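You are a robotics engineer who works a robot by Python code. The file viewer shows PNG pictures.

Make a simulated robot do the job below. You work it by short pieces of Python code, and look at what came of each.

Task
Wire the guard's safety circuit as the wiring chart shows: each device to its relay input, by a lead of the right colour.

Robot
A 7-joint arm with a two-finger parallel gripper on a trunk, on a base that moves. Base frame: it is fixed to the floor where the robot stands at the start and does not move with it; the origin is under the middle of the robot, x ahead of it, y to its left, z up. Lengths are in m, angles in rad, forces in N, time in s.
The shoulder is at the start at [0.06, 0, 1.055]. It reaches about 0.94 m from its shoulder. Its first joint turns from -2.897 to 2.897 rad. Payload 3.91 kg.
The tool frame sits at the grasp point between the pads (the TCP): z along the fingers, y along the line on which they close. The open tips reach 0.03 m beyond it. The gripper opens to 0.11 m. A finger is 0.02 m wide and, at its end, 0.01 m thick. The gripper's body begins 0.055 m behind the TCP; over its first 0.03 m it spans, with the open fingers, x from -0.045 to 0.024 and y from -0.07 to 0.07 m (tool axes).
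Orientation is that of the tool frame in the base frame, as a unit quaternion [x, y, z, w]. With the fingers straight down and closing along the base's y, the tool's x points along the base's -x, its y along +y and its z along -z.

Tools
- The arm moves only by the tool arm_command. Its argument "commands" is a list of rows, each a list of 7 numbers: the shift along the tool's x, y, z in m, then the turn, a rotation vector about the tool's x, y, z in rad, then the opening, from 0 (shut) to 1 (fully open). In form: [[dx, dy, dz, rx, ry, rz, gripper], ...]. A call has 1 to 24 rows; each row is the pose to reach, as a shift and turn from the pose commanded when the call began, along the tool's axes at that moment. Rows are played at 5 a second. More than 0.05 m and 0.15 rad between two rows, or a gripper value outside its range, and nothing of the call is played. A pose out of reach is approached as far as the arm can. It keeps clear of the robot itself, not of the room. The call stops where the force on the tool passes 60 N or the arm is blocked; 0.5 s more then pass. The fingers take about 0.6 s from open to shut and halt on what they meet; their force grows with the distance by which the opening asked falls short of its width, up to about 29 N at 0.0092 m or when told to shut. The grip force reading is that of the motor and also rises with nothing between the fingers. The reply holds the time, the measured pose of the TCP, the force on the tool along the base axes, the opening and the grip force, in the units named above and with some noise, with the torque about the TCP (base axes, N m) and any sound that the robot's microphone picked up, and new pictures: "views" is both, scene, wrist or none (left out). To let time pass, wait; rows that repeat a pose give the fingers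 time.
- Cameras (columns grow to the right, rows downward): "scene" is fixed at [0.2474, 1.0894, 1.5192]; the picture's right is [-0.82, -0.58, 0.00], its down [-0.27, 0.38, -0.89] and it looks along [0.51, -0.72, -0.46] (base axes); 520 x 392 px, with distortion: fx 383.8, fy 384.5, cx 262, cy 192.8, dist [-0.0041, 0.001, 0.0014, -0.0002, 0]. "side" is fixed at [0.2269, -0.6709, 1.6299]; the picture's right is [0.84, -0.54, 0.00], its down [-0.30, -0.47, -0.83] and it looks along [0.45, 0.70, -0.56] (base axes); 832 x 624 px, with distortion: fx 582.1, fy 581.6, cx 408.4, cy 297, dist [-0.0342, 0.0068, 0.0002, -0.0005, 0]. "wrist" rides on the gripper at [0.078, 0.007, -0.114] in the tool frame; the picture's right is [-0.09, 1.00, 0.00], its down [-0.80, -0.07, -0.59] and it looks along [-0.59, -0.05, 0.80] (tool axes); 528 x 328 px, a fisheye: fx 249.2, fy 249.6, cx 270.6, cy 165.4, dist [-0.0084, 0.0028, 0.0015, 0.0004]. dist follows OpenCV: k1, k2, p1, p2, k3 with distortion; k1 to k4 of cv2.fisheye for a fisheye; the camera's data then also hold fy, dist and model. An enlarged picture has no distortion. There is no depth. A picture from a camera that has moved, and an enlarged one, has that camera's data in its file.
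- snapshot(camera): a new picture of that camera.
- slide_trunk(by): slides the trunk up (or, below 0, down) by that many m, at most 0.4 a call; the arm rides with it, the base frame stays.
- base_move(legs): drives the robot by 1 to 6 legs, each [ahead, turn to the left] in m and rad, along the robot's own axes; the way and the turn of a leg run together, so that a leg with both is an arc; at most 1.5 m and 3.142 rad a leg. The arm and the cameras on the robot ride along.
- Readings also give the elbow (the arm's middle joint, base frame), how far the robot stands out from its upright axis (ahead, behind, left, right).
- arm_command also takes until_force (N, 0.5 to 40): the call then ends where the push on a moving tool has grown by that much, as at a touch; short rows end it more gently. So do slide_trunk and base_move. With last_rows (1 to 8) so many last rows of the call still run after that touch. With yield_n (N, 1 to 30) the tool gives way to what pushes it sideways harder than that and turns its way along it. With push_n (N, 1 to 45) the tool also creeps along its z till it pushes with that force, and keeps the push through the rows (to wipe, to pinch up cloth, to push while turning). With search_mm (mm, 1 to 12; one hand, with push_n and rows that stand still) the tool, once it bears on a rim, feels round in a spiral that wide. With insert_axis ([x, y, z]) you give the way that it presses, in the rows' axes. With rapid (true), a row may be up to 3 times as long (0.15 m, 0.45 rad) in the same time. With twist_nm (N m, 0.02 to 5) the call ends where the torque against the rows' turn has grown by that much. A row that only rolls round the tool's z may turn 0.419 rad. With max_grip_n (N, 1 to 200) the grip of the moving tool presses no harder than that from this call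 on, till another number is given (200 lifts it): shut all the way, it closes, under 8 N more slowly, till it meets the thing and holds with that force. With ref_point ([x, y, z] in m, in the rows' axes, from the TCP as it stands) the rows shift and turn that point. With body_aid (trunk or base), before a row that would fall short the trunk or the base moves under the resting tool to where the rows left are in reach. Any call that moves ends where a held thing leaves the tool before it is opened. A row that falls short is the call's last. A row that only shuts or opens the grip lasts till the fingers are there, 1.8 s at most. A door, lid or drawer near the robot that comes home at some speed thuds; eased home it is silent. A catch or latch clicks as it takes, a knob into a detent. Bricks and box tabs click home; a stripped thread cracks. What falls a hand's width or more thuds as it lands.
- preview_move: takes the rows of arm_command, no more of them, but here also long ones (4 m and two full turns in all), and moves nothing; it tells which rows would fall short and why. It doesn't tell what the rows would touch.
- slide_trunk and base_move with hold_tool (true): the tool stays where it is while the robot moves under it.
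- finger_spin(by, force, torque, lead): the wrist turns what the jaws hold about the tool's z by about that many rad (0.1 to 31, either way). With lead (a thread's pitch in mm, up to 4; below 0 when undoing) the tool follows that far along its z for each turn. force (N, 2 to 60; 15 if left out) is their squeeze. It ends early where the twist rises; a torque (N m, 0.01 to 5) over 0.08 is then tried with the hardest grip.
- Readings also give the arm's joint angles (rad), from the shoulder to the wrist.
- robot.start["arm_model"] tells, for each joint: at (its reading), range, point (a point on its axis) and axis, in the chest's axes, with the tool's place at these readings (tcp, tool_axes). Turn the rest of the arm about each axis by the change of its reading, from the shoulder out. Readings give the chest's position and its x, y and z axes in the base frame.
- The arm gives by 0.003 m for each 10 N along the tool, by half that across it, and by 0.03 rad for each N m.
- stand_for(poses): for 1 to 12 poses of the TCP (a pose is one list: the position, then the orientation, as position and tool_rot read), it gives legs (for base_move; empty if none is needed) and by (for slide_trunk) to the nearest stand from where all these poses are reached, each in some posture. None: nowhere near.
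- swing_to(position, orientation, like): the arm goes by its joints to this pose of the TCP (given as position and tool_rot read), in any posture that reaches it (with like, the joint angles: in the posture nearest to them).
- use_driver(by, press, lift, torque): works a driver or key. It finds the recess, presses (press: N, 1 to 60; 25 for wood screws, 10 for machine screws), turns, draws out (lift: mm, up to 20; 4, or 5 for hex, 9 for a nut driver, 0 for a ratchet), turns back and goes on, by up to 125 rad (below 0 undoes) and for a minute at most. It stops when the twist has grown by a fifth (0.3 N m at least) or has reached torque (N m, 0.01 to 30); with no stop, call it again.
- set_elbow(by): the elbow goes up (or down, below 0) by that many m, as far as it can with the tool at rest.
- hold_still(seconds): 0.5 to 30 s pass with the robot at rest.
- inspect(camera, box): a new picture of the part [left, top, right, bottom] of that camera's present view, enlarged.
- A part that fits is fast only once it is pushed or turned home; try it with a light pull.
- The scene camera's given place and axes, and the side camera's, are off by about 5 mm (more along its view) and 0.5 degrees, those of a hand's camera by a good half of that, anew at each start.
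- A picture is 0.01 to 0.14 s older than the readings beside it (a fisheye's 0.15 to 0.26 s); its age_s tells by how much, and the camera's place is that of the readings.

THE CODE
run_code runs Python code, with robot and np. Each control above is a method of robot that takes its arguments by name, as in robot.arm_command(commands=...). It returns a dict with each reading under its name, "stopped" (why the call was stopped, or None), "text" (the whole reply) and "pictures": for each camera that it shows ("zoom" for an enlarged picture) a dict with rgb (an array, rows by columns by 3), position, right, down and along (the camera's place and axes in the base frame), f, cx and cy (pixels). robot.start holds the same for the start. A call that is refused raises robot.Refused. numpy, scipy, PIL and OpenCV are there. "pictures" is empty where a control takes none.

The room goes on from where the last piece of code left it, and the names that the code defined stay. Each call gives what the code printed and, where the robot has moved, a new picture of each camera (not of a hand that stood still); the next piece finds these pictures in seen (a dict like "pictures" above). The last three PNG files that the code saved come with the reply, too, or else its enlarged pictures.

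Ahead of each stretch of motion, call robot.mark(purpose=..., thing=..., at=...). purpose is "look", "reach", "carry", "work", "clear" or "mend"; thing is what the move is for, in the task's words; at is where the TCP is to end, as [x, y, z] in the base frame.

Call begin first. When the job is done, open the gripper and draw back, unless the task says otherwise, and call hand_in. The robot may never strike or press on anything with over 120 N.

Request:
begin()

```text
The code runs in /workdir/runs/start0.
time_s: 0.0
position: [0.3273, 0.0805, 1.3241]
tool_rot: [-0.001, 1.0, 0.0, 0.001]
contact_force: [-0.5, 0.2, 0.5]
ft_torque: [-0.02, 0.0, 0.01]
opening: 0.1102
grasp_force: 0.2
joint angles: [-0.358, -0.257, -0.045, 1.655, -0.012, 1.742, 0.309]
elbow: [0.0068, -0.0238, 1.435]
trunk travel left (down, up): [-0.5, 0.11]
robot x, y, heading: [0.0007, 0.0011, -0.002]
stands out: [0.376, 0.25, 0.258, 0.258]
chest position: [-0.0001, -0.0, 1.0547]
chest axes: [[1.0, 0.0, 0.0], [0.0, 1.0, -0.0001], [0.0, 0.0001, 1.0]]
at 0 s; pictures: scene, wrist, side
```

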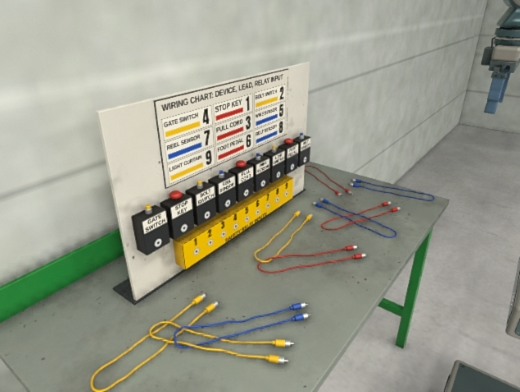

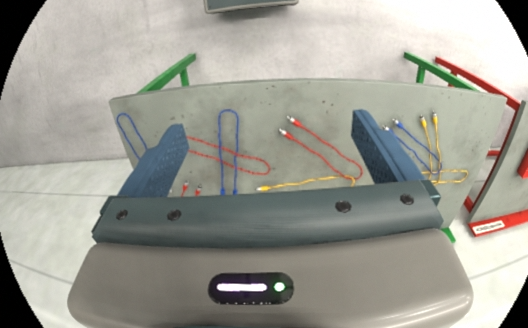

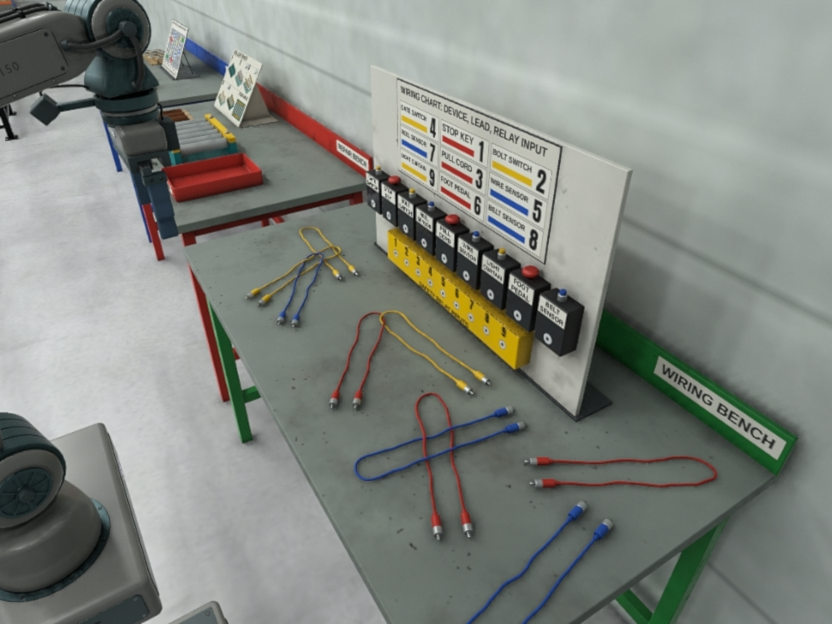

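```python
import os, json
from PIL import Image
print(robot.start.keys())
print(robot.start['arm_model'])
for k,p in robot.start['pictures'].items():
    print(k, {a:(b if a!='rgb' else b.shape) for a,b in p.items()})
r=robot.inspect(camera='side', box=[380,70,580,270])
Image.fromarray(r['pictures']['zoom']['rgb']).save('a.png')
print({a:(b if a!='rgb' else b.shape) for a,b in r['pictures']['zoom'].items()})
r=robot.inspect(camera='side', box=[350,160,600,380])
Image.fromarray(r['pictures']['zoom']['rgb']).save('b.png')
r=robot.inspect(camera='scene', box=[120,60,320,280])
Image.fromarray(r['pictures']['zoom']['rgb']).save('c.png')
print(r['text'])
```

```text
dict_keys(['stopped', 'text', 'time_s', 'position', 'tool_rot', 'contact_force', 'ft_torque', 'opening', 'grasp_force', 'joint angles', 'elbow', 'trunk travel left (down, up)', 'robot x, y, heading', 'stands out', 'chest position', 'chest axes', 'pictures', 'arm_model'])
{'at': [-0.35727, -0.25621, -0.0459, 1.65475, -0.01204, 1.74149, 0.30892], 'range': [[-2.86234, 2.86234], [-1.46608, 2.05949], [-2.56563, 2.56563], [0.03491, 2.56563], [-2.86234, 2.86234], [-2.00713, 2.00713], [-3.00197, 3.00197]], 'point': [[0.06, -0.0001, -0.1599], [0.06, -0.0001, 0.0001], [0.0329, -0.0102, 0.1103], [0.0046, -0.0227, 0.3772], [0.1036, 0.0087, 0.4336], [0.3269, 0.0804, 0.4744], [0.327, 0.0804, 0.4044]], 'axis': [[0.0, 0.0001, -1.0], [-0.3497, 0.9369, 0.0001], [-0.2375, -0.0887, 0.9673], [-0.3078, 0.9514, 0.0117], [0.938, 0.3014, 0.1712], [-0.3058, 0.9521, -0.0002], [0.0013, 0.0002, -1.0]], 'slides': [False, False, False, False, False, False, False], 'tcp': [0.3271, 0.0805, 0.2694], 'tool_axes': [[-1.0, -0.0019, -0.0013], [-0.0019, 1.0, 0.0002], [0.0013, 0.0002, -1.0]]}
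scene {'position': array([0.2474, 1.0894, 1.5192]), 'right': array([-0.8177, -0.5757,  0.    ]), 'down': array([-0.2662,  0.3782, -0.8866]), 'along': array([ 0.5104, -0.725 , -0.4625]), 'f': 383.8, 'cx': 262.0, 'cy': 192.8, 'fy': 384.5, 'dist': array([-0.0041,  0.001 ,  0.0014, -0.0002,  0.    ]), 'model': 'radial', 'age_s': 0.049, 'rgb': (392, 520, 3)}
wrist {'position': array([0.2481, 0.0873, 1.4373]), 'right': array([ 8.510e-02,  9.964e-01, -9.000e-04]), 'down': array([ 0.8004, -0.0678,  0.5955]), 'along': array([ 0.5933, -0.0514, -0.8033]), 'f': 249.2, 'cx': 270.6, 'cy': 165.4, 'fy': 249.6, 'dist': array([-0.0084,  0.0028,  0.0015,  0.0004]), 'model': 'fisheye', 'age_s': 0.209, 'rgb': (328, 528, 3)}
side {'position': array([ 0.2269, -0.6709,  1.6299]), 'right': array([ 0.8409, -0.5412,  0.    ]), 'down': array([-0.3019, -0.4692, -0.8299]), 'along': array([ 0.4491,  0.6979, -0.5579]), 'f': 582.1, 'cx': 408.4, 'cy': 297.0, 'fy': 581.6, 'dist': array([-0.0342,  0.0068,  0.0002, -0.0005,  0.    ]), 'model': 'radial', 'age_s': 0.037, 'rgb': (624, 832, 3)}
{'position': array([ 0.2269, -0.6709,  1.6299]), 'right': array([ 0.8409, -0.5412,  0.    ]), 'down': array([-0.3019, -0.4692, -0.8299]), 'along': array([ 0.4491,  0.6979, -0.5579]), 'f': 1807.0, 'cx': 191.5, 'cy': 711.1, 'age_s': 0.037, 'rgb': (627, 832, 3)}
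1.78 times; it has an f, cx and cy of its own
at 0 s; pictures: a.png, b.png, c.png
```

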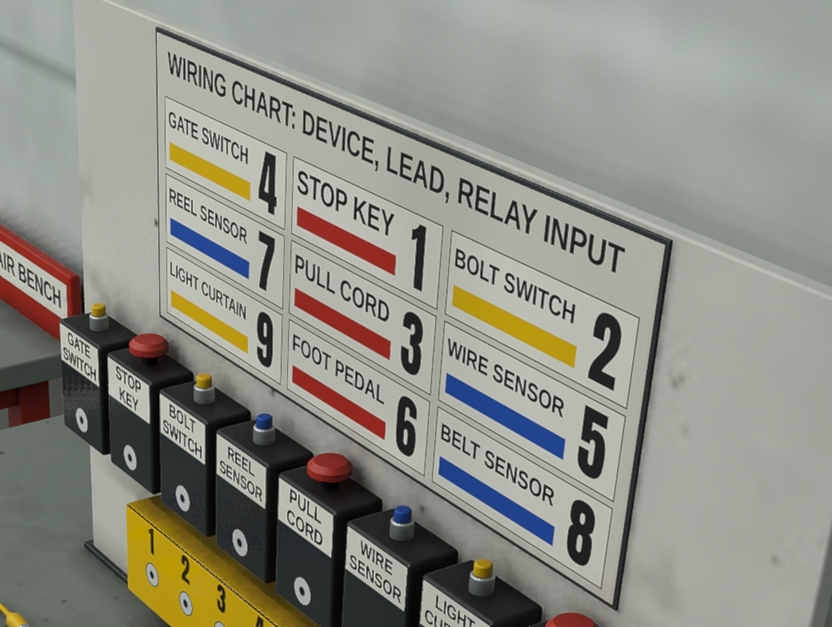

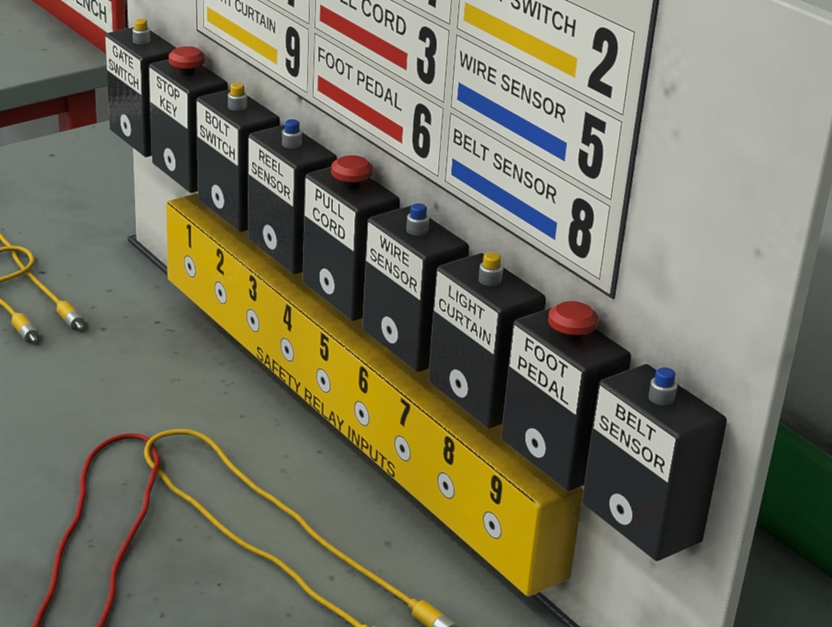

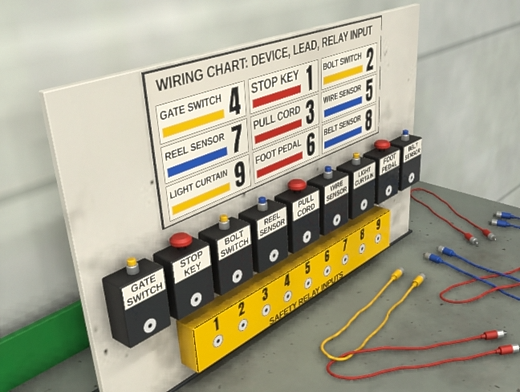

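```python
def zoom(cam, box, name=None):
    r=robot.inspect(camera=cam, box=box)
    p=r['pictures']['zoom']
    if name: Image.fromarray(p['rgb']).save(name)
    return p
z1=zoom('side',[230,210,390,340],'a.png')
z2=zoom('side',[310,290,540,460],'b.png')
z3=zoom('side',[410,440,640,612],'c.png')
```

```text
at 0 s; pictures: a.png, b.png, c.png
```

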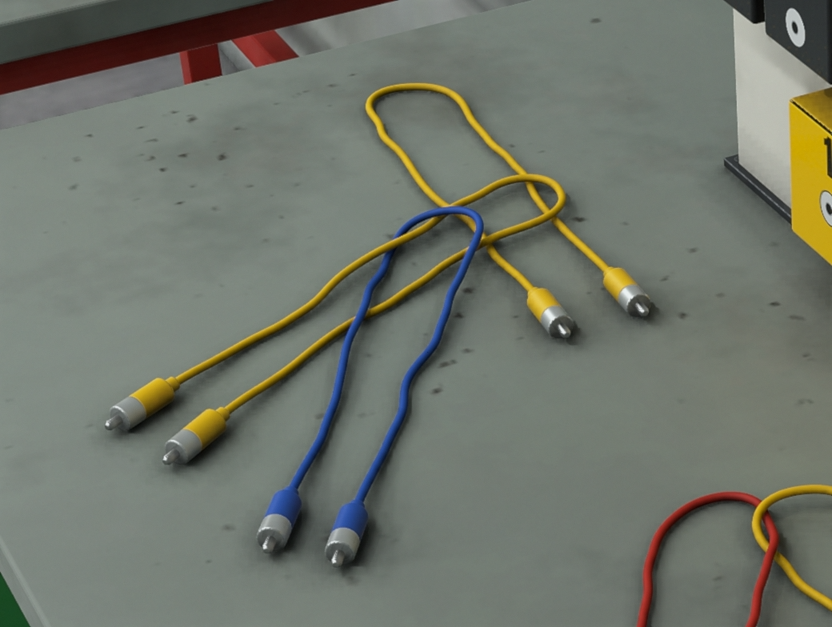

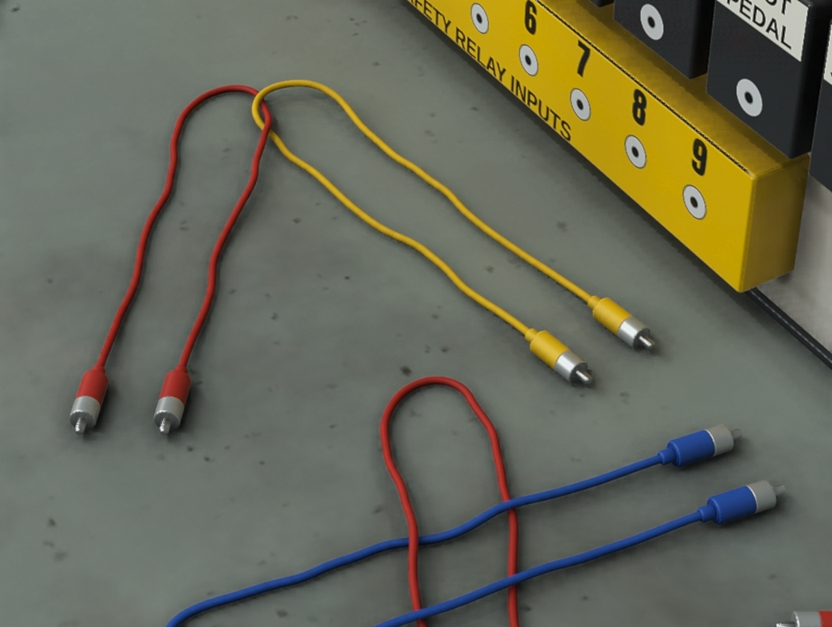

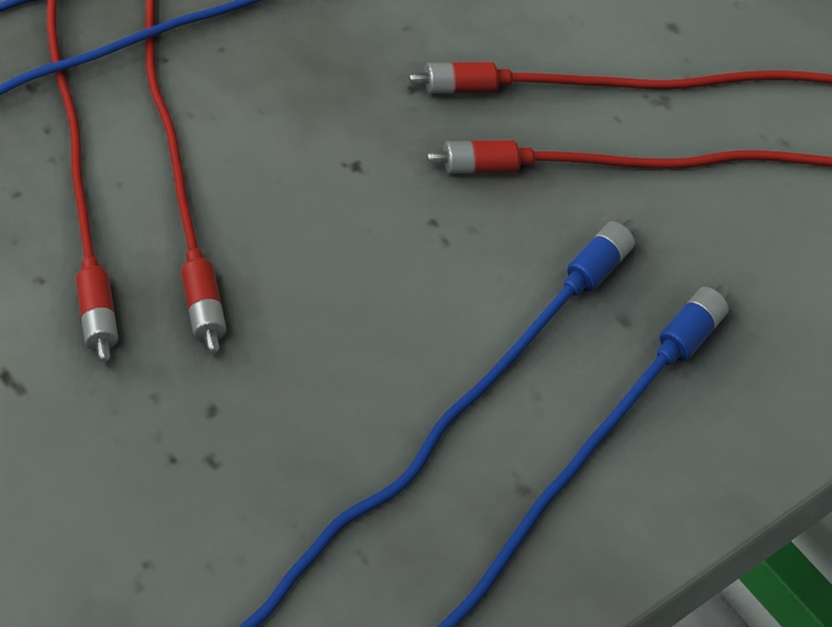

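```python
s1=zoom('scene',[80,260,320,392],'a.png')
s2=zoom('scene',[245,190,405,310],'b.png')
s3=zoom('scene',[295,140,445,250],'c.png')
```

```text
at 0 s; pictures: a.png, b.png, c.png
```

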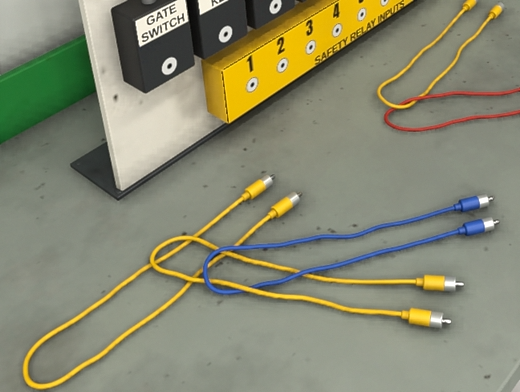

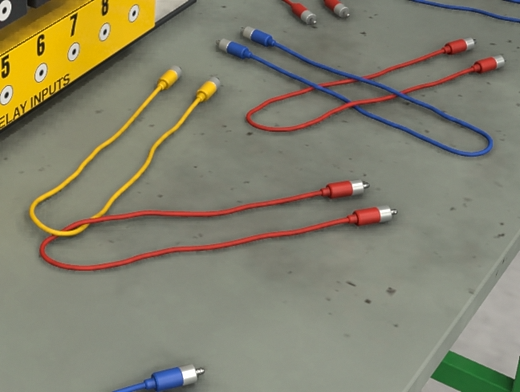

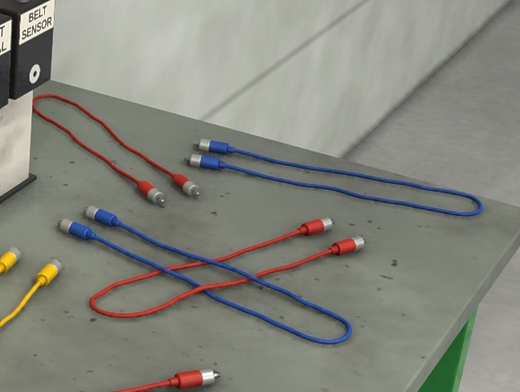

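```python
import cv2
from scipy.spatial.transform import Rotation as Rot
def camR(p): 
    R=np.array([p['right'],p['down'],p['along']],float)
    U,S,Vt=np.linalg.svd(R); return U@Vt
def ray(p,u,v):
    f=p['f']; fy=p.get('fy',f)
    K=np.array([[f,0,p['cx']],[0,fy,p['cy']],[0,0,1]])
    if 'dist' in p and p.get('model')=='fisheye':
        x=cv2.fisheye.undistortPoints(np.array([[[u,v]]],float),K,np.array(p['dist'],float))[0,0]
    elif 'dist' in p:
        x=cv2.undistortPoints(np.array([[[u,v]]],float),K,np.array(p['dist'],float))[0,0]
    else: x=np.array([(u-p['cx'])/f,(v-p['cy'])/fy])
    d=camR(p).T@np.array([x[0],x[1],1]); return np.array(p['position'],float), d/np.linalg.norm(d)
def proj(p,X):
    X=np.atleast_2d(np.array(X,float))
    Y=(X-p['position'])@camR(p).T
    f=p['f']; fy=p.get('fy',f)
    K=np.array([[f,0,p['cx']],[0,fy,p['cy']],[0,0,1]])
    if 'dist' in p and p.get('model')=='fisheye':
        uv=cv2.fisheye.projectPoints(Y[None],np.zeros(3),np.zeros(3),K,np.array(p['dist'],float))[0][0]
    elif 'dist' in p:
        uv=cv2.projectPoints(Y,np.zeros(3),np.zeros(3),K,np.array(p['dist'],float))[0][:,0]
    else: uv=np.c_[Y[:,0]/Y[:,2]*f+p['cx'],Y[:,1]/Y[:,2]*fy+p['cy']]
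    return uv
def tri(rays):
    A=np.zeros((3,3));b=np.zeros(3)
    for o,d in rays:
        M=np.eye(3)-np.outer(d,d);A+=M;b+=M@o
    X=np.linalg.solve(A,b)
    return X,[np.linalg.norm(np.cross(X-o,d)) for o,d in rays]
def onz(p,u,v,z):
    o,d=ray(p,u,v); return o+d*(z-o[2])/d[2]
def onx(p,u,v,x):
    o,d=ray(p,u,v); return o+d*(x-o[0])/d[0]
np.set_printoptions(precision=4,suppress=True,linewidth=160)
A1=zoom('side',[355,165,495,270],'a.png')
A2=zoom('side',[440,255,580,360],'b.png')
A3=zoom('side',[380,225,520,330],'c.png')
```

```text
at 0 s; pictures: a.png, b.png, c.png
```

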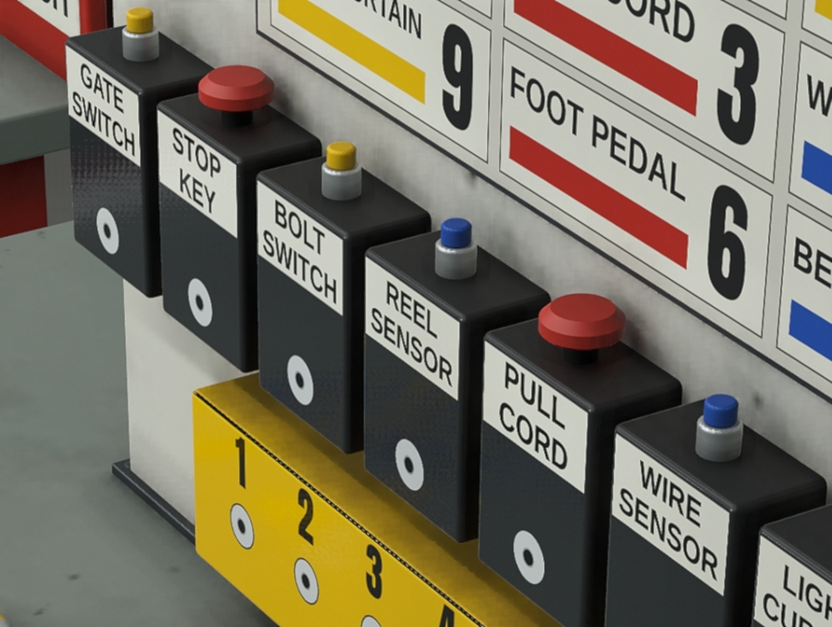

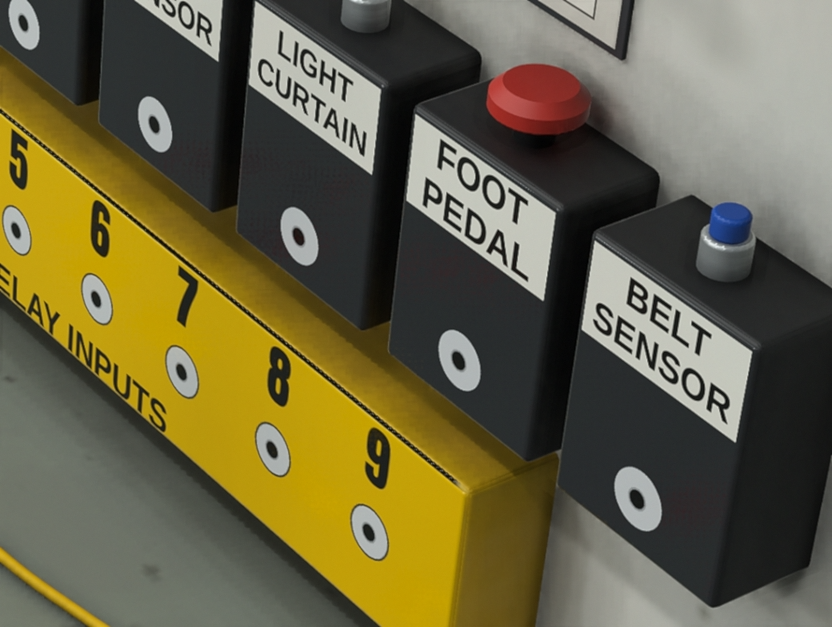

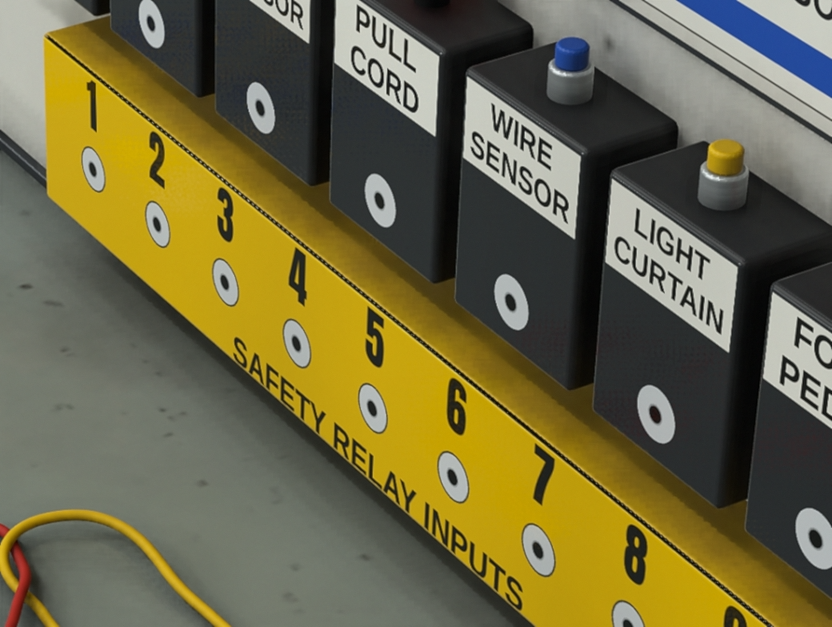

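```python
B1=zoom('scene',[145,200,235,268],'a.png')
B2=zoom('scene',[215,170,305,238],'b.png')
B3=zoom('scene',[230,145,320,213],'c.png')
```

```text
at 0 s; pictures: a.png, b.png, c.png
```

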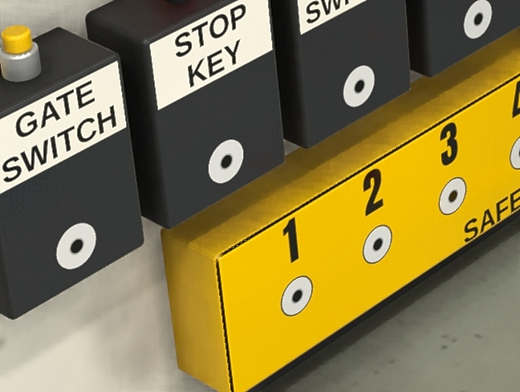

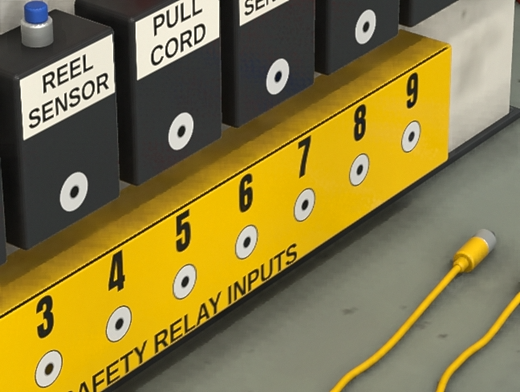

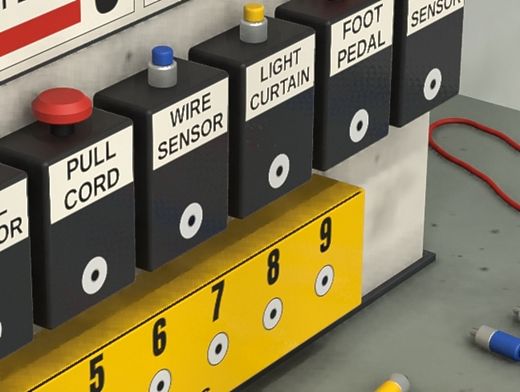

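```python
def ringc(p,u,v,rad=32):
    im=p['rgb'].astype(float)
    u0,v0=int(round(u)),int(round(v))
    x0,y0=max(0,u0-rad),max(0,v0-rad)
    s=im[y0:v0+rad+1,x0:u0+rad+1]
    b=s[...,2]
    hi=np.percentile(b,93); lo=np.percentile(b,25)
    m=(b>(hi+lo)/2).astype(np.uint8)
    cs,_=cv2.findContours(m,cv2.RETR_EXTERNAL,cv2.CHAIN_APPROX_NONE)
    for c in cs:
        if cv2.pointPolygonTest(c,(float(u-x0),float(v-y0)),False)>0:
            M=cv2.moments(c); return np.array([M['m10']/M['m00']+x0,M['m01']/M['m00']+y0])
    return None
sideobs={'D1':(A1,107,230),'D2':(A1,200,301),'D3':(A1,300,380),'D4':(A1,409,464),'D5':(A1,528,556),'D6':(A2,154,124),'D7':(A2,299,236),'D8':(A2,459,360),'D9':(A2,637,498),
'R1':(A3,93,169),'R2':(A3,157,224),'R3':(A3,225,282),'R4':(A3,296,343),'R5':(A3,372,408),'R6':(A3,453,477),'R7':(A3,538,550),'R8':(A2,272,449),'R9':(A2,369,531)}
sceneobs={'D1':(B1,76,246),'D2':(B1,226,161),'D3':(B1,359,86),'D4':(B2,74,191),'D5':(B2,180,131),'D6':(B2,277,76),'D7':(B3,279,171),'D8':(B3,359,125),'D9':(B3,432,84),
'R1':(B1,297,295),'R2':(B1,377,244),'R3':(B1,452,195),'R4':(B2,118,323),'R5':(B2,184,281),'R6':(B2,246,242),'R7':(B2,304,205),'R8':(B2,359,169),'R9':(B2,411,136)}
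S0={}; OBS={}
for k in sideobs:
    p,u,v=sideobs[k]; a=ringc(p,u,v,40)
    q,u2,v2=sceneobs[k]; b=ringc(q,u2,v2,28)
    OBS[k]=[('side',p,a),('scene',q,b)]
    X,e=tri([ray(p,*a),ray(q,*b)]); S0[k]=X
    print(k,a-[u,v],b-[u2,v2],X,np.round(e,4))
```

```text
D1 [0.3237 0.3728] [-0.2361 -0.4187] [0.922 0.588 0.965] [0.0034 0.0034]
D2 [-0.332   0.9713] [-0.5714 -0.0367] [0.9184 0.5018 0.9651] [0.0039 0.0039]
D3 [-0.1321 -0.3538] [-0.6325 -0.2939] [0.9148 0.4156 0.9652] [0.0044 0.0044]
D4 [0.1727 0.3061] [-0.508   0.1948] [0.9111 0.3293 0.9653] [0.0049 0.0049]
D5 [0.5398 0.8791] [ 0.3993 -0.2737] [0.9074 0.2432 0.9654] [0.0054 0.0054]
D6 [ 0.523  -0.1669] [ 0.0925 -0.0189] [0.9037 0.1572 0.9656] [0.0058 0.0058]
D7 [-0.0014 -0.1667] [-0.4726 -0.4684] [0.9    0.0711 0.9657] [0.0063 0.0063]
D8 [0.0554 0.0156] [-0.4176  0.204 ] [ 0.8963 -0.0149  0.9658] [0.0068 0.0068]
D9 [0.5533 0.4563] [ 0.0027 -0.3293] [ 0.8926 -0.1009  0.966 ] [0.0073 0.0073]
R1 [-0.037  -0.1111] [-0.6841  0.4954] [0.9169 0.468  0.8697] [0.0045 0.0045]
R2 [ 0.1692 -0.1369] [-0.0298 -0.2413] [0.9145 0.4118 0.8699] [0.0049 0.0049]
R3 [ 0.0198 -0.1313] [0.0385 0.5975] [0.9121 0.3557 0.8699] [0.0052 0.0052]
R4 [0.5303 0.0631] [0.3773 0.4522] [0.9097 0.2997 0.87  ] [0.0056 0.0056]
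R5 [ 0.3554 -0.0322] [0.2496 0.1492] [0.9073 0.2436 0.8701] [0.0059 0.0059]
R6 [-0.1267 -0.2698] [-0.0341 -0.4372] [0.9049 0.1875 0.8702] [0.0062 0.0062]
R7 [ 0.0138 -0.4957] [ 0.016  -0.6486] [0.9025 0.1316 0.8703] [0.0065 0.0065]
R8 [0.3554 0.06  ] [-0.2376  0.4086] [0.9002 0.0755 0.8702] [0.0068 0.0068]
R9 [0.0905 0.9156] [-0.482   0.1162] [0.8977 0.0194 0.8704] [0.0071 0.0071]
at 0 s; pictures: none, as the robot has not moved
```

```python
c1=zoom('side',[285,235,350,284],'a.png')
c2=zoom('side',[355,298,410,339],'b.png')
c3=zoom('side',[405,415,475,468],'c.png')
```

```text
at 0 s; pictures: a.png, b.png, c.png
```

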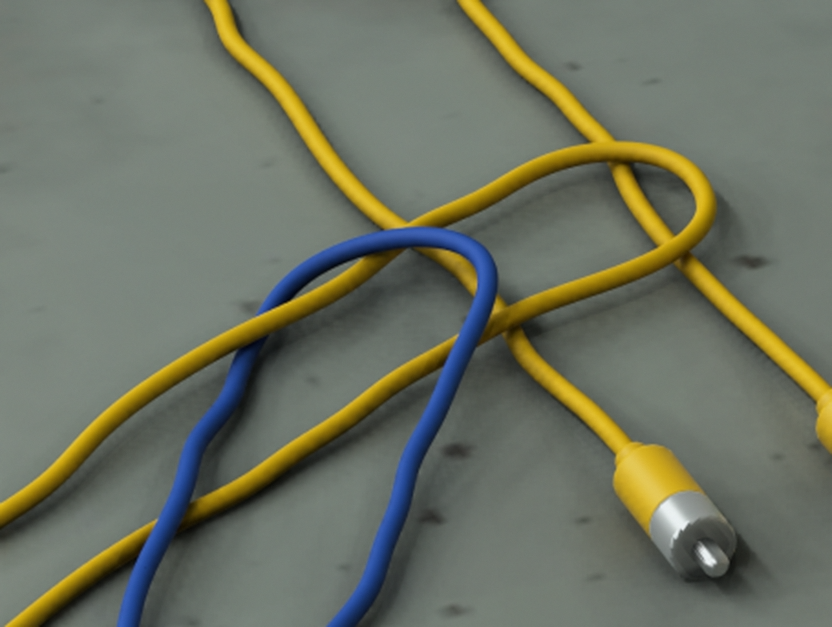

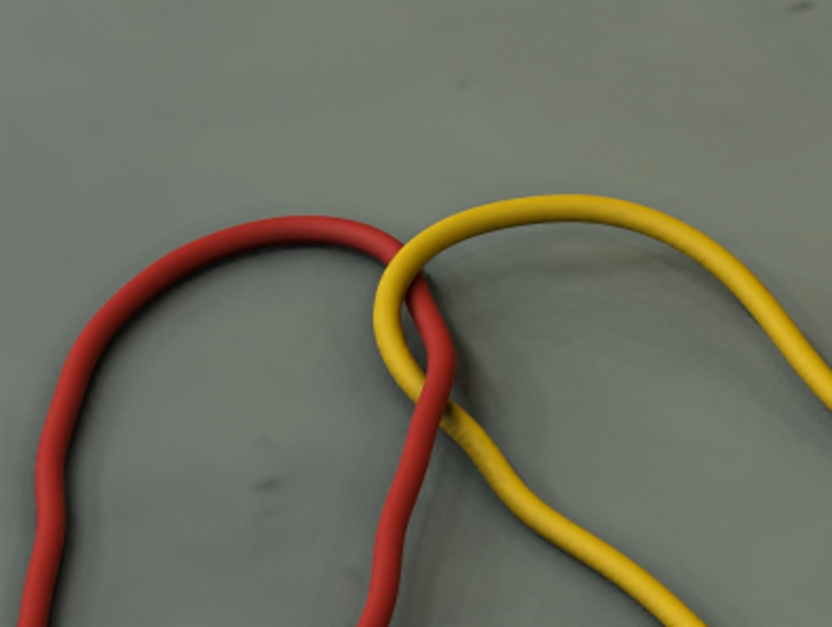

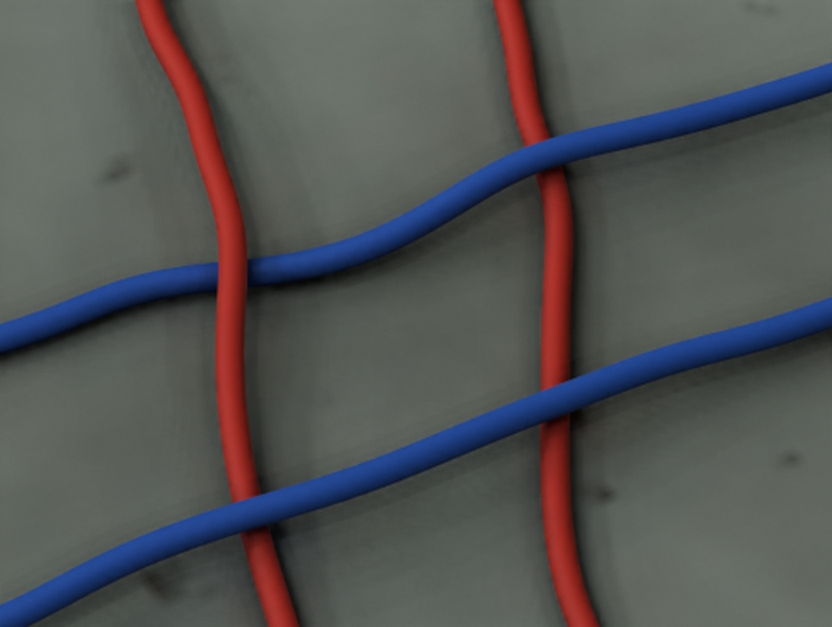

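```python
# pin tip and cable exit of each plug, hand-picked in the earlier enlarged pictures
pts={
'Y1a':((z1,647,313),(s1,273,176),(z1,607,269),(s1,243,198)),
'Y1b':((z1,568,335),(s1,303,194),(z1,531,289),(s1,270,216)),
'Y2a':((z1,106,426),(s1,452,322),(z1,178,380),(s1,402,314)),
'Y2b':((z1,165,461),(s1,465,286),(z1,228,410),(s1,417,281)),
'B1a':((z1,269,550),(s1,500,223),(z1,294,487),(s1,458,232)),
'B1b':((z1,337,565),(s1,495,200),(z1,359,499),(s1,454,208)),
'R1a':((z2,80,432),(s2,397,211),(z2,100,366),(s2,349,220)),
'R1b':((z2,165,432),(s2,368,186),(z2,182,366),(s2,321,193)),
'R3a':((z3,410,78),(s3,163,205),(z3,511,76),(s3,137,181)),
'R3b':((z3,428,157),(s3,198,195),(z3,534,156),(s3,171,175)),
}
for k,(a,b,c,d) in pts.items():
    X,e=tri([ray(*a),ray(*b)]); Y,e2=tri([ray(*c),ray(*d)])
    print(k,X,Y,np.linalg.norm(X-Y).round(4),np.round(e,4),np.round(e2,4))
```

```text
Y1a [0.832  0.5271 0.8007] [0.8338 0.578  0.8031] 0.051 [0.0044 0.0044] [0.0046 0.0046]
Y1b [0.7823 0.5292 0.8009] [0.7869 0.5814 0.8035] 0.0525 [0.0058 0.0058] [0.0046 0.0046]
Y2a [0.5369 0.5824 0.8014] [0.5844 0.6035 0.8015] 0.052 [0.0046 0.0046] [0.0051 0.0051]
Y2b [0.5506 0.535  0.8006] [0.5954 0.56   0.8021] 0.0513 [0.0056 0.0056] [0.0055 0.0055]
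B1a [0.5651 0.433  0.8002] [0.5965 0.4746 0.8019] 0.0521 [0.0067 0.0067] [0.0062 0.0062]
B1b [0.5883 0.4033 0.7999] [0.6197 0.4455 0.8027] 0.0527 [0.0069 0.0069] [0.0062 0.0062]
R1a [0.5437 0.1114 0.8019] [0.5758 0.1513 0.8026] 0.0512 [0.0073 0.0073] [0.0079 0.0079]
R1b [0.5831 0.0868 0.8008] [0.6154 0.126  0.8024] 0.0508 [0.0076 0.0076] [0.0077 0.0077]
R3a [ 0.771  -0.1974  0.7998] [ 0.8152 -0.2253  0.8039] 0.0525 [0.0102 0.0102] [0.0073 0.0073]
R3b [ 0.7455 -0.2388  0.8018] [ 0.7904 -0.266   0.8024] 0.0525 [0.0092 0.0092] [0.0076 0.0076]
at 0 s; pictures: none, as the robot has not moved
```

```python
g1=zoom('side',[20,60,240,250],'a.png')
g2=zoom('scene',[440,20,520,125],'b.png')
g3=zoom('side',[100,150,240,255],'c.png')
st=robot.start
def Rq(q): return Rot.from_quat(q).as_matrix()
P=np.array(st['position']);R=Rq(st['tool_rot'])
for sy in (-1,1):
  for sx in (-1,1):
    X=P+R@np.array([0.01*sx,0.055*sy,0.03])
    print(sx,sy,proj(g3,X),proj(g2,X),proj(st['pictures']['wrist'],X))
```

```text
-1 -1 [[483.7856 487.6587]] [[367.1134 292.8974]] [[194.8347 151.9445]]
1 -1 [[387.2774 511.7676]] [[401.975 297.34 ]] [[187.7407 127.2023]]
-1 1 [[358.2623 305.7686]] [[339.3024 330.1153]] [[351.2751 140.5054]]
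1 1 [[269.6851 325.4723]] [[377.1729 335.4395]] [[353.613  114.2844]]
at 0 s; pictures: a.png, b.png, c.png
```

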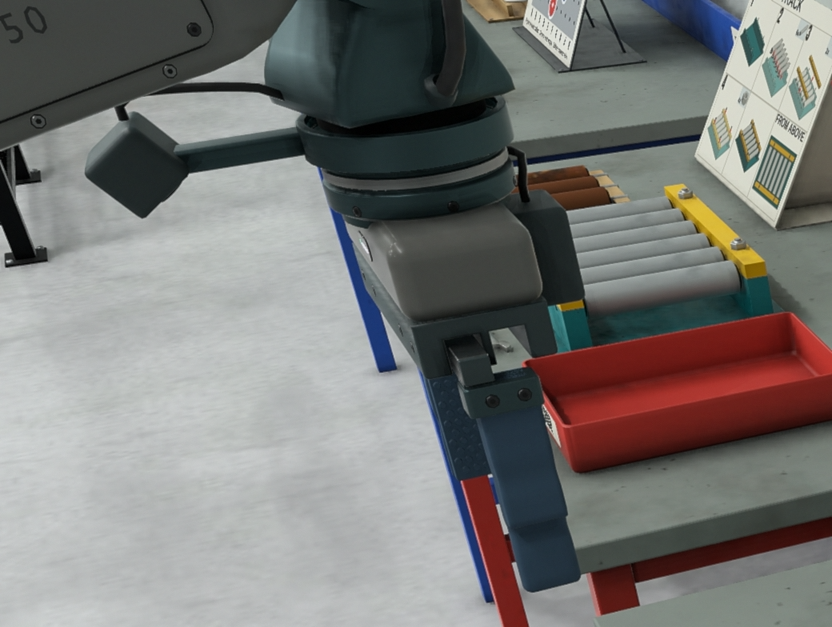

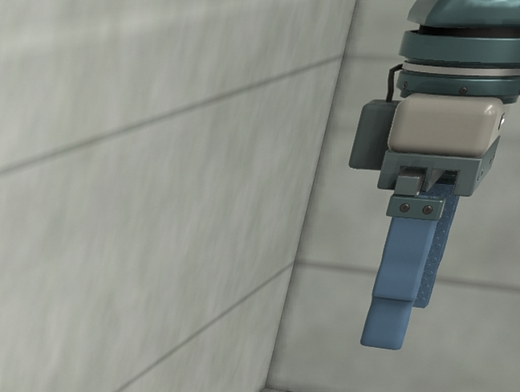

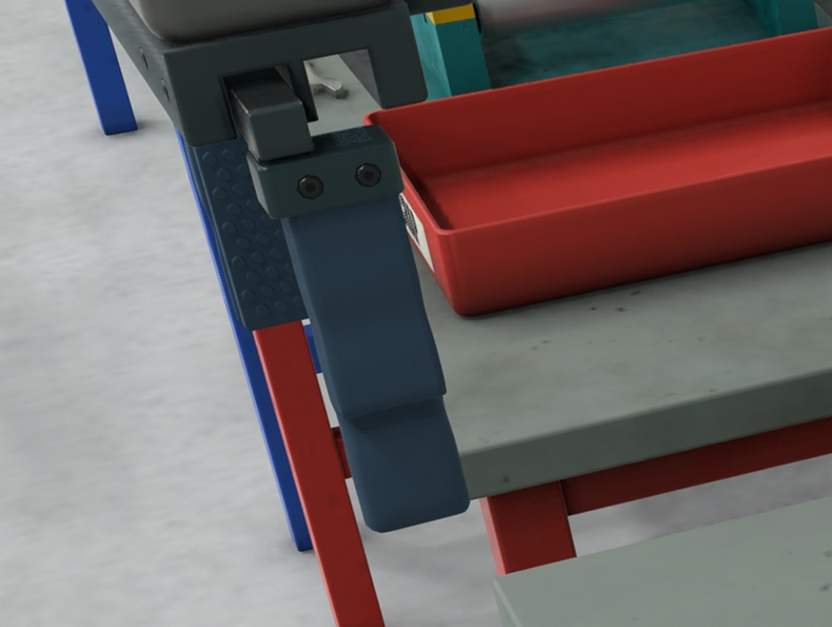

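```python
from scipy.optimize import least_squares
base={'side':st['pictures']['side'],'scene':st['pictures']['scene']}
def adj(p,x):
    q=dict(p); R=camR(p)@Rot.from_rotvec(x[3:6]).as_matrix().T
    q['right'],q['down'],q['along']=R; q['position']=np.array(p['position'])+x[:3]; return q
def sockets(par):
    cx,cy,yaw,zd,zr,sd,sr,off,dx=par
    t=np.array([-np.sin(yaw),np.cos(yaw),0]); n=np.array([np.cos(yaw),np.sin(yaw),0])
    S={}
    for i in range(1,10):
        S['D%d'%i]=np.array([cx,cy,zd])+t*sd*(5-i)
        S['R%d'%i]=np.array([cx,cy,zr])+t*(sr*(5-i)+off)+n*dx
    return S
KNOWN=[]  # (cam, pic, uv, X, sigma px)
for (sx,sy,uv) in [(1,1,(251,330))]:
    KNOWN.append(('side',g3,uv,P+R@np.array([0.01*sx,0.055*sy,0.03]),6))
KNOWN.append(('side',g3,(369,535),P+R@np.array([0.01,-0.065,0.03]),6))
KNOWN.append(('side',g3,(472,511),P+R@np.array([-0.01,-0.065,0.03]),6))
KNOWN.append(('scene',g2,(360,345),P+R@np.array([-0.01,0.065,0.03]),3))
KNOWN.append(('scene',g2,(400,351),P+R@np.array([0.01,0.065,0.03]),3))
for k in KNOWN: print(proj(k[1],k[3]),k[2])
plist=[(a,b) for v in pts.values() for a,b in ((v[0],v[1]),(v[2],v[3]))]
def resid(x):
    C={'side':x[0:6],'scene':x[6:12]}; S=sockets(x[12:21]); zp=x[21]; r=[]
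    for c in C: r+=list(C[c][:3]/0.005)+list(C[c][3:]/0.007)
    for k in OBS:
        for c,p,uv in OBS[k]: r+=list((proj(adj(p,C[c]),S[k])[0]-uv)/0.5)
    for c,p,uv,X,s in KNOWN: r+=list((proj(adj(p,C[c]),X)[0]-uv)/s)
    for a,b in plist:
        Xa=onz(adj(a[0],C['side']),a[1],a[2],zp); Xb=onz(adj(b[0],C['scene']),b[1],b[2],zp)
        r+=list((Xa-Xb)[:2]/0.003)
    return np.array(r)
x0=np.r_[np.zeros(12),0.907,0.243,-0.043,0.965,0.87,0.086,0.056,0,0,0.801]
sol=least_squares(resid,x0,x_scale=0.01); X0=sol.x
print(sol.cost, X0[:6],X0[6:12],X0[12:],sep='\n')
print(np.sqrt(np.diag(np.linalg.inv(sol.jac.T@sol.jac))))
CAL={'side':X0[:6],'scene':X0[6:12]}; SK=sockets(X0[12:21]); ZP=X0[21]
def ortho(p,z,xr=(0.35,1.15),yr=(-0.6,1.0),res=0.0013):
    ys=np.arange(yr[1],yr[0],-res); xs=np.arange(xr[1],xr[0],-res)
    YY,XX=np.meshgrid(ys,xs); Pn=np.c_[XX.ravel(),YY.ravel(),np.full(XX.size,z)]
    uv=proj(p,Pn).astype(np.float32).reshape(*XX.shape,2)
    im=cv2.remap(p['rgb'],uv[...,0],uv[...,1],cv2.INTER_CUBIC)
    for x in np.arange(np.ceil(xr[0]*10)/10,xr[1],0.1):
        v=int((xr[1]-x)/res); cv2.line(im,(0,v),(12,v),(255,255,255),1); cv2.putText(im,'%.1f'%x,(14,v+4),0,0.4,(255,255,255),1)
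    for y in np.arange(np.ceil(yr[0]*10)/10,yr[1],0.1):
        u=int((yr[1]-y)/res); cv2.line(im,(u,im.shape[0]-12),(u,im.shape[0]),(255,255,255),1); cv2.putText(im,'%.1f'%y,(u-12,im.shape[0]-16),0,0.4,(255,255,255),1)
    return im
Image.fromarray(ortho(adj(base['side'],CAL['side']),ZP-0.007)).save('a.png')
Image.fromarray(ortho(adj(base['scene'],CAL['scene']),ZP-0.007)).save('b.png')
```

```text
[[269.6851 325.4723]] (251, 330)
[[399.2322 530.7069]] (369, 535)
[[496.5296 506.1256]] (472, 511)
[[336.5101 333.8521]] (360, 345)
[[374.6798 339.2693]] (400, 351)
21.356322387128888
[ 0.0051 -0.0063  0.0004  0.0029  0.0022  0.0006]
[ 0.0061 -0.0043 -0.0021 -0.0051 -0.0042  0.0081]
[ 0.9172  0.2436 -0.0358  0.968   0.8729  0.0863  0.0562 -0.0001 -0.0002  0.8054]
[0.0026 0.0035 0.0019 0.0009 0.0025 0.0032 0.0032 0.0042 0.0015 0.0009 0.0026 0.0032 0.0026 0.0029 0.0032 0.002  0.0022 0.0003 0.0002 0.0001 0.0003 0.0022]
at 0 s; pictures: a.png, b.png
```

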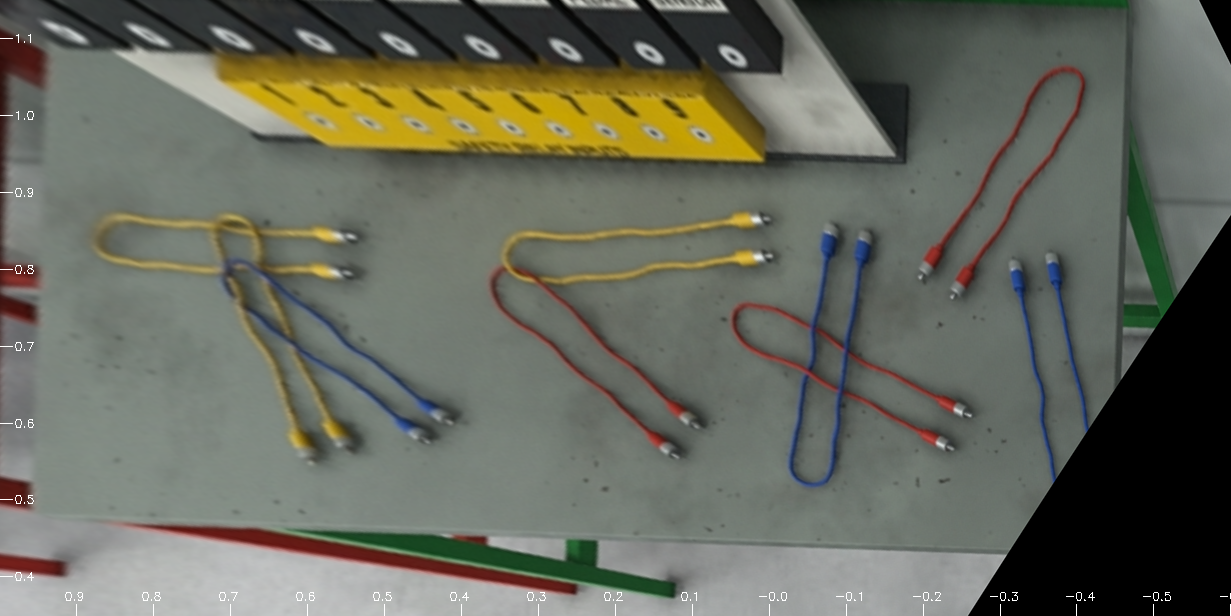

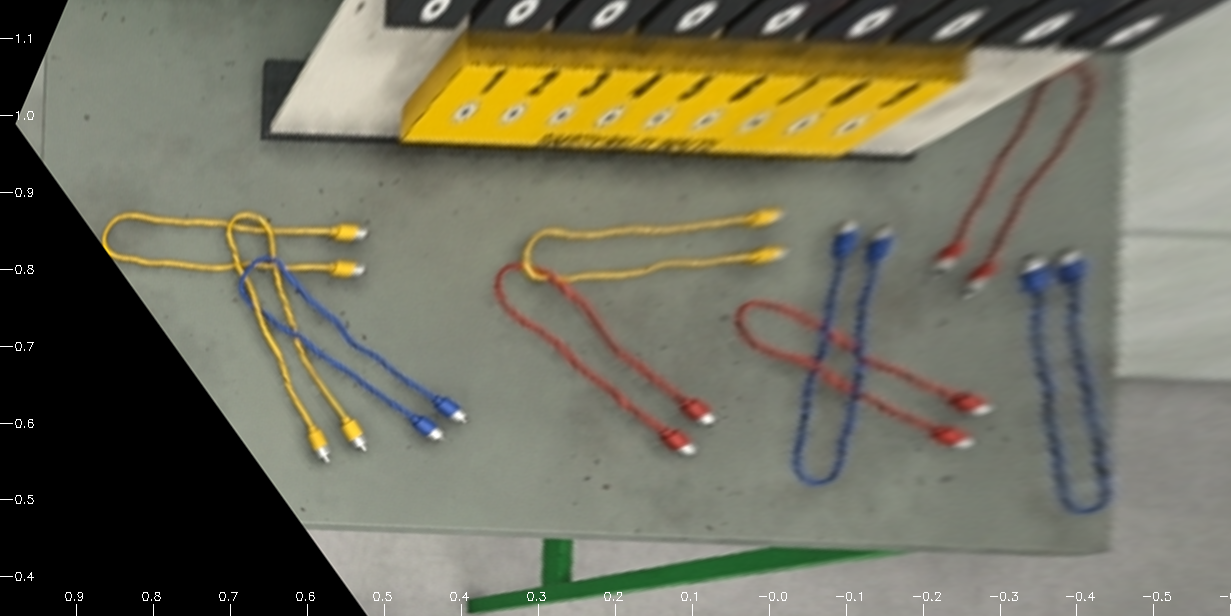

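```python
def Z(cam,box,name=None):
    return adj(zoom(cam,box,name),CAL[cam])
pz=Z('side',[515,450,570,492],'a.png')
Image.fromarray(cv2.resize(st['pictures']['wrist']['rgb'],None,fx=2,fy=2,interpolation=cv2.INTER_CUBIC)).save('b.png')
Z('side',[0,400,300,624],'c.png')
sd=adj(base['side'],CAL['side']); sc=adj(base['scene'],CAL['scene'])
for z in (0.80,0.85,0.9): print(z,onz(sd,103,424,z),onz(sd,161,610,z))
for z in (0.2,0.25,0.3,0.35): print(z,onz(sd,216,602,z),onz(sc,457,361,z))
print('leg',onz(sd,247,442,0),onz(sc,402,347,0))
print(pz['f'])
```

```text
0.8 [0.1588 0.3163 0.8   ] [ 0.1656 -0.1192  0.8   ]
0.85 [0.1632 0.2565 0.85  ] [ 0.1696 -0.1528  0.85  ]
0.9 [0.1676 0.1967 0.9   ] [ 0.1736 -0.1864  0.9   ]
0.2 [0.2395 0.2311 0.2   ] [ 0.2361 -0.2493  0.2   ]
0.25 [0.2393 0.1994 0.25  ] [ 0.2368 -0.1986  0.25  ]
0.3 [0.239  0.1676 0.3   ] [ 0.2374 -0.148   0.3   ]
0.35 [0.2387 0.1358 0.35  ] [ 0.2381 -0.0973  0.35  ]
leg [ 0.5251  0.8882 -0.    ] [ 0.4685 -0.3825  0.    ]
8551.8
at 0 s; pictures: a.png, b.png, c.png
```

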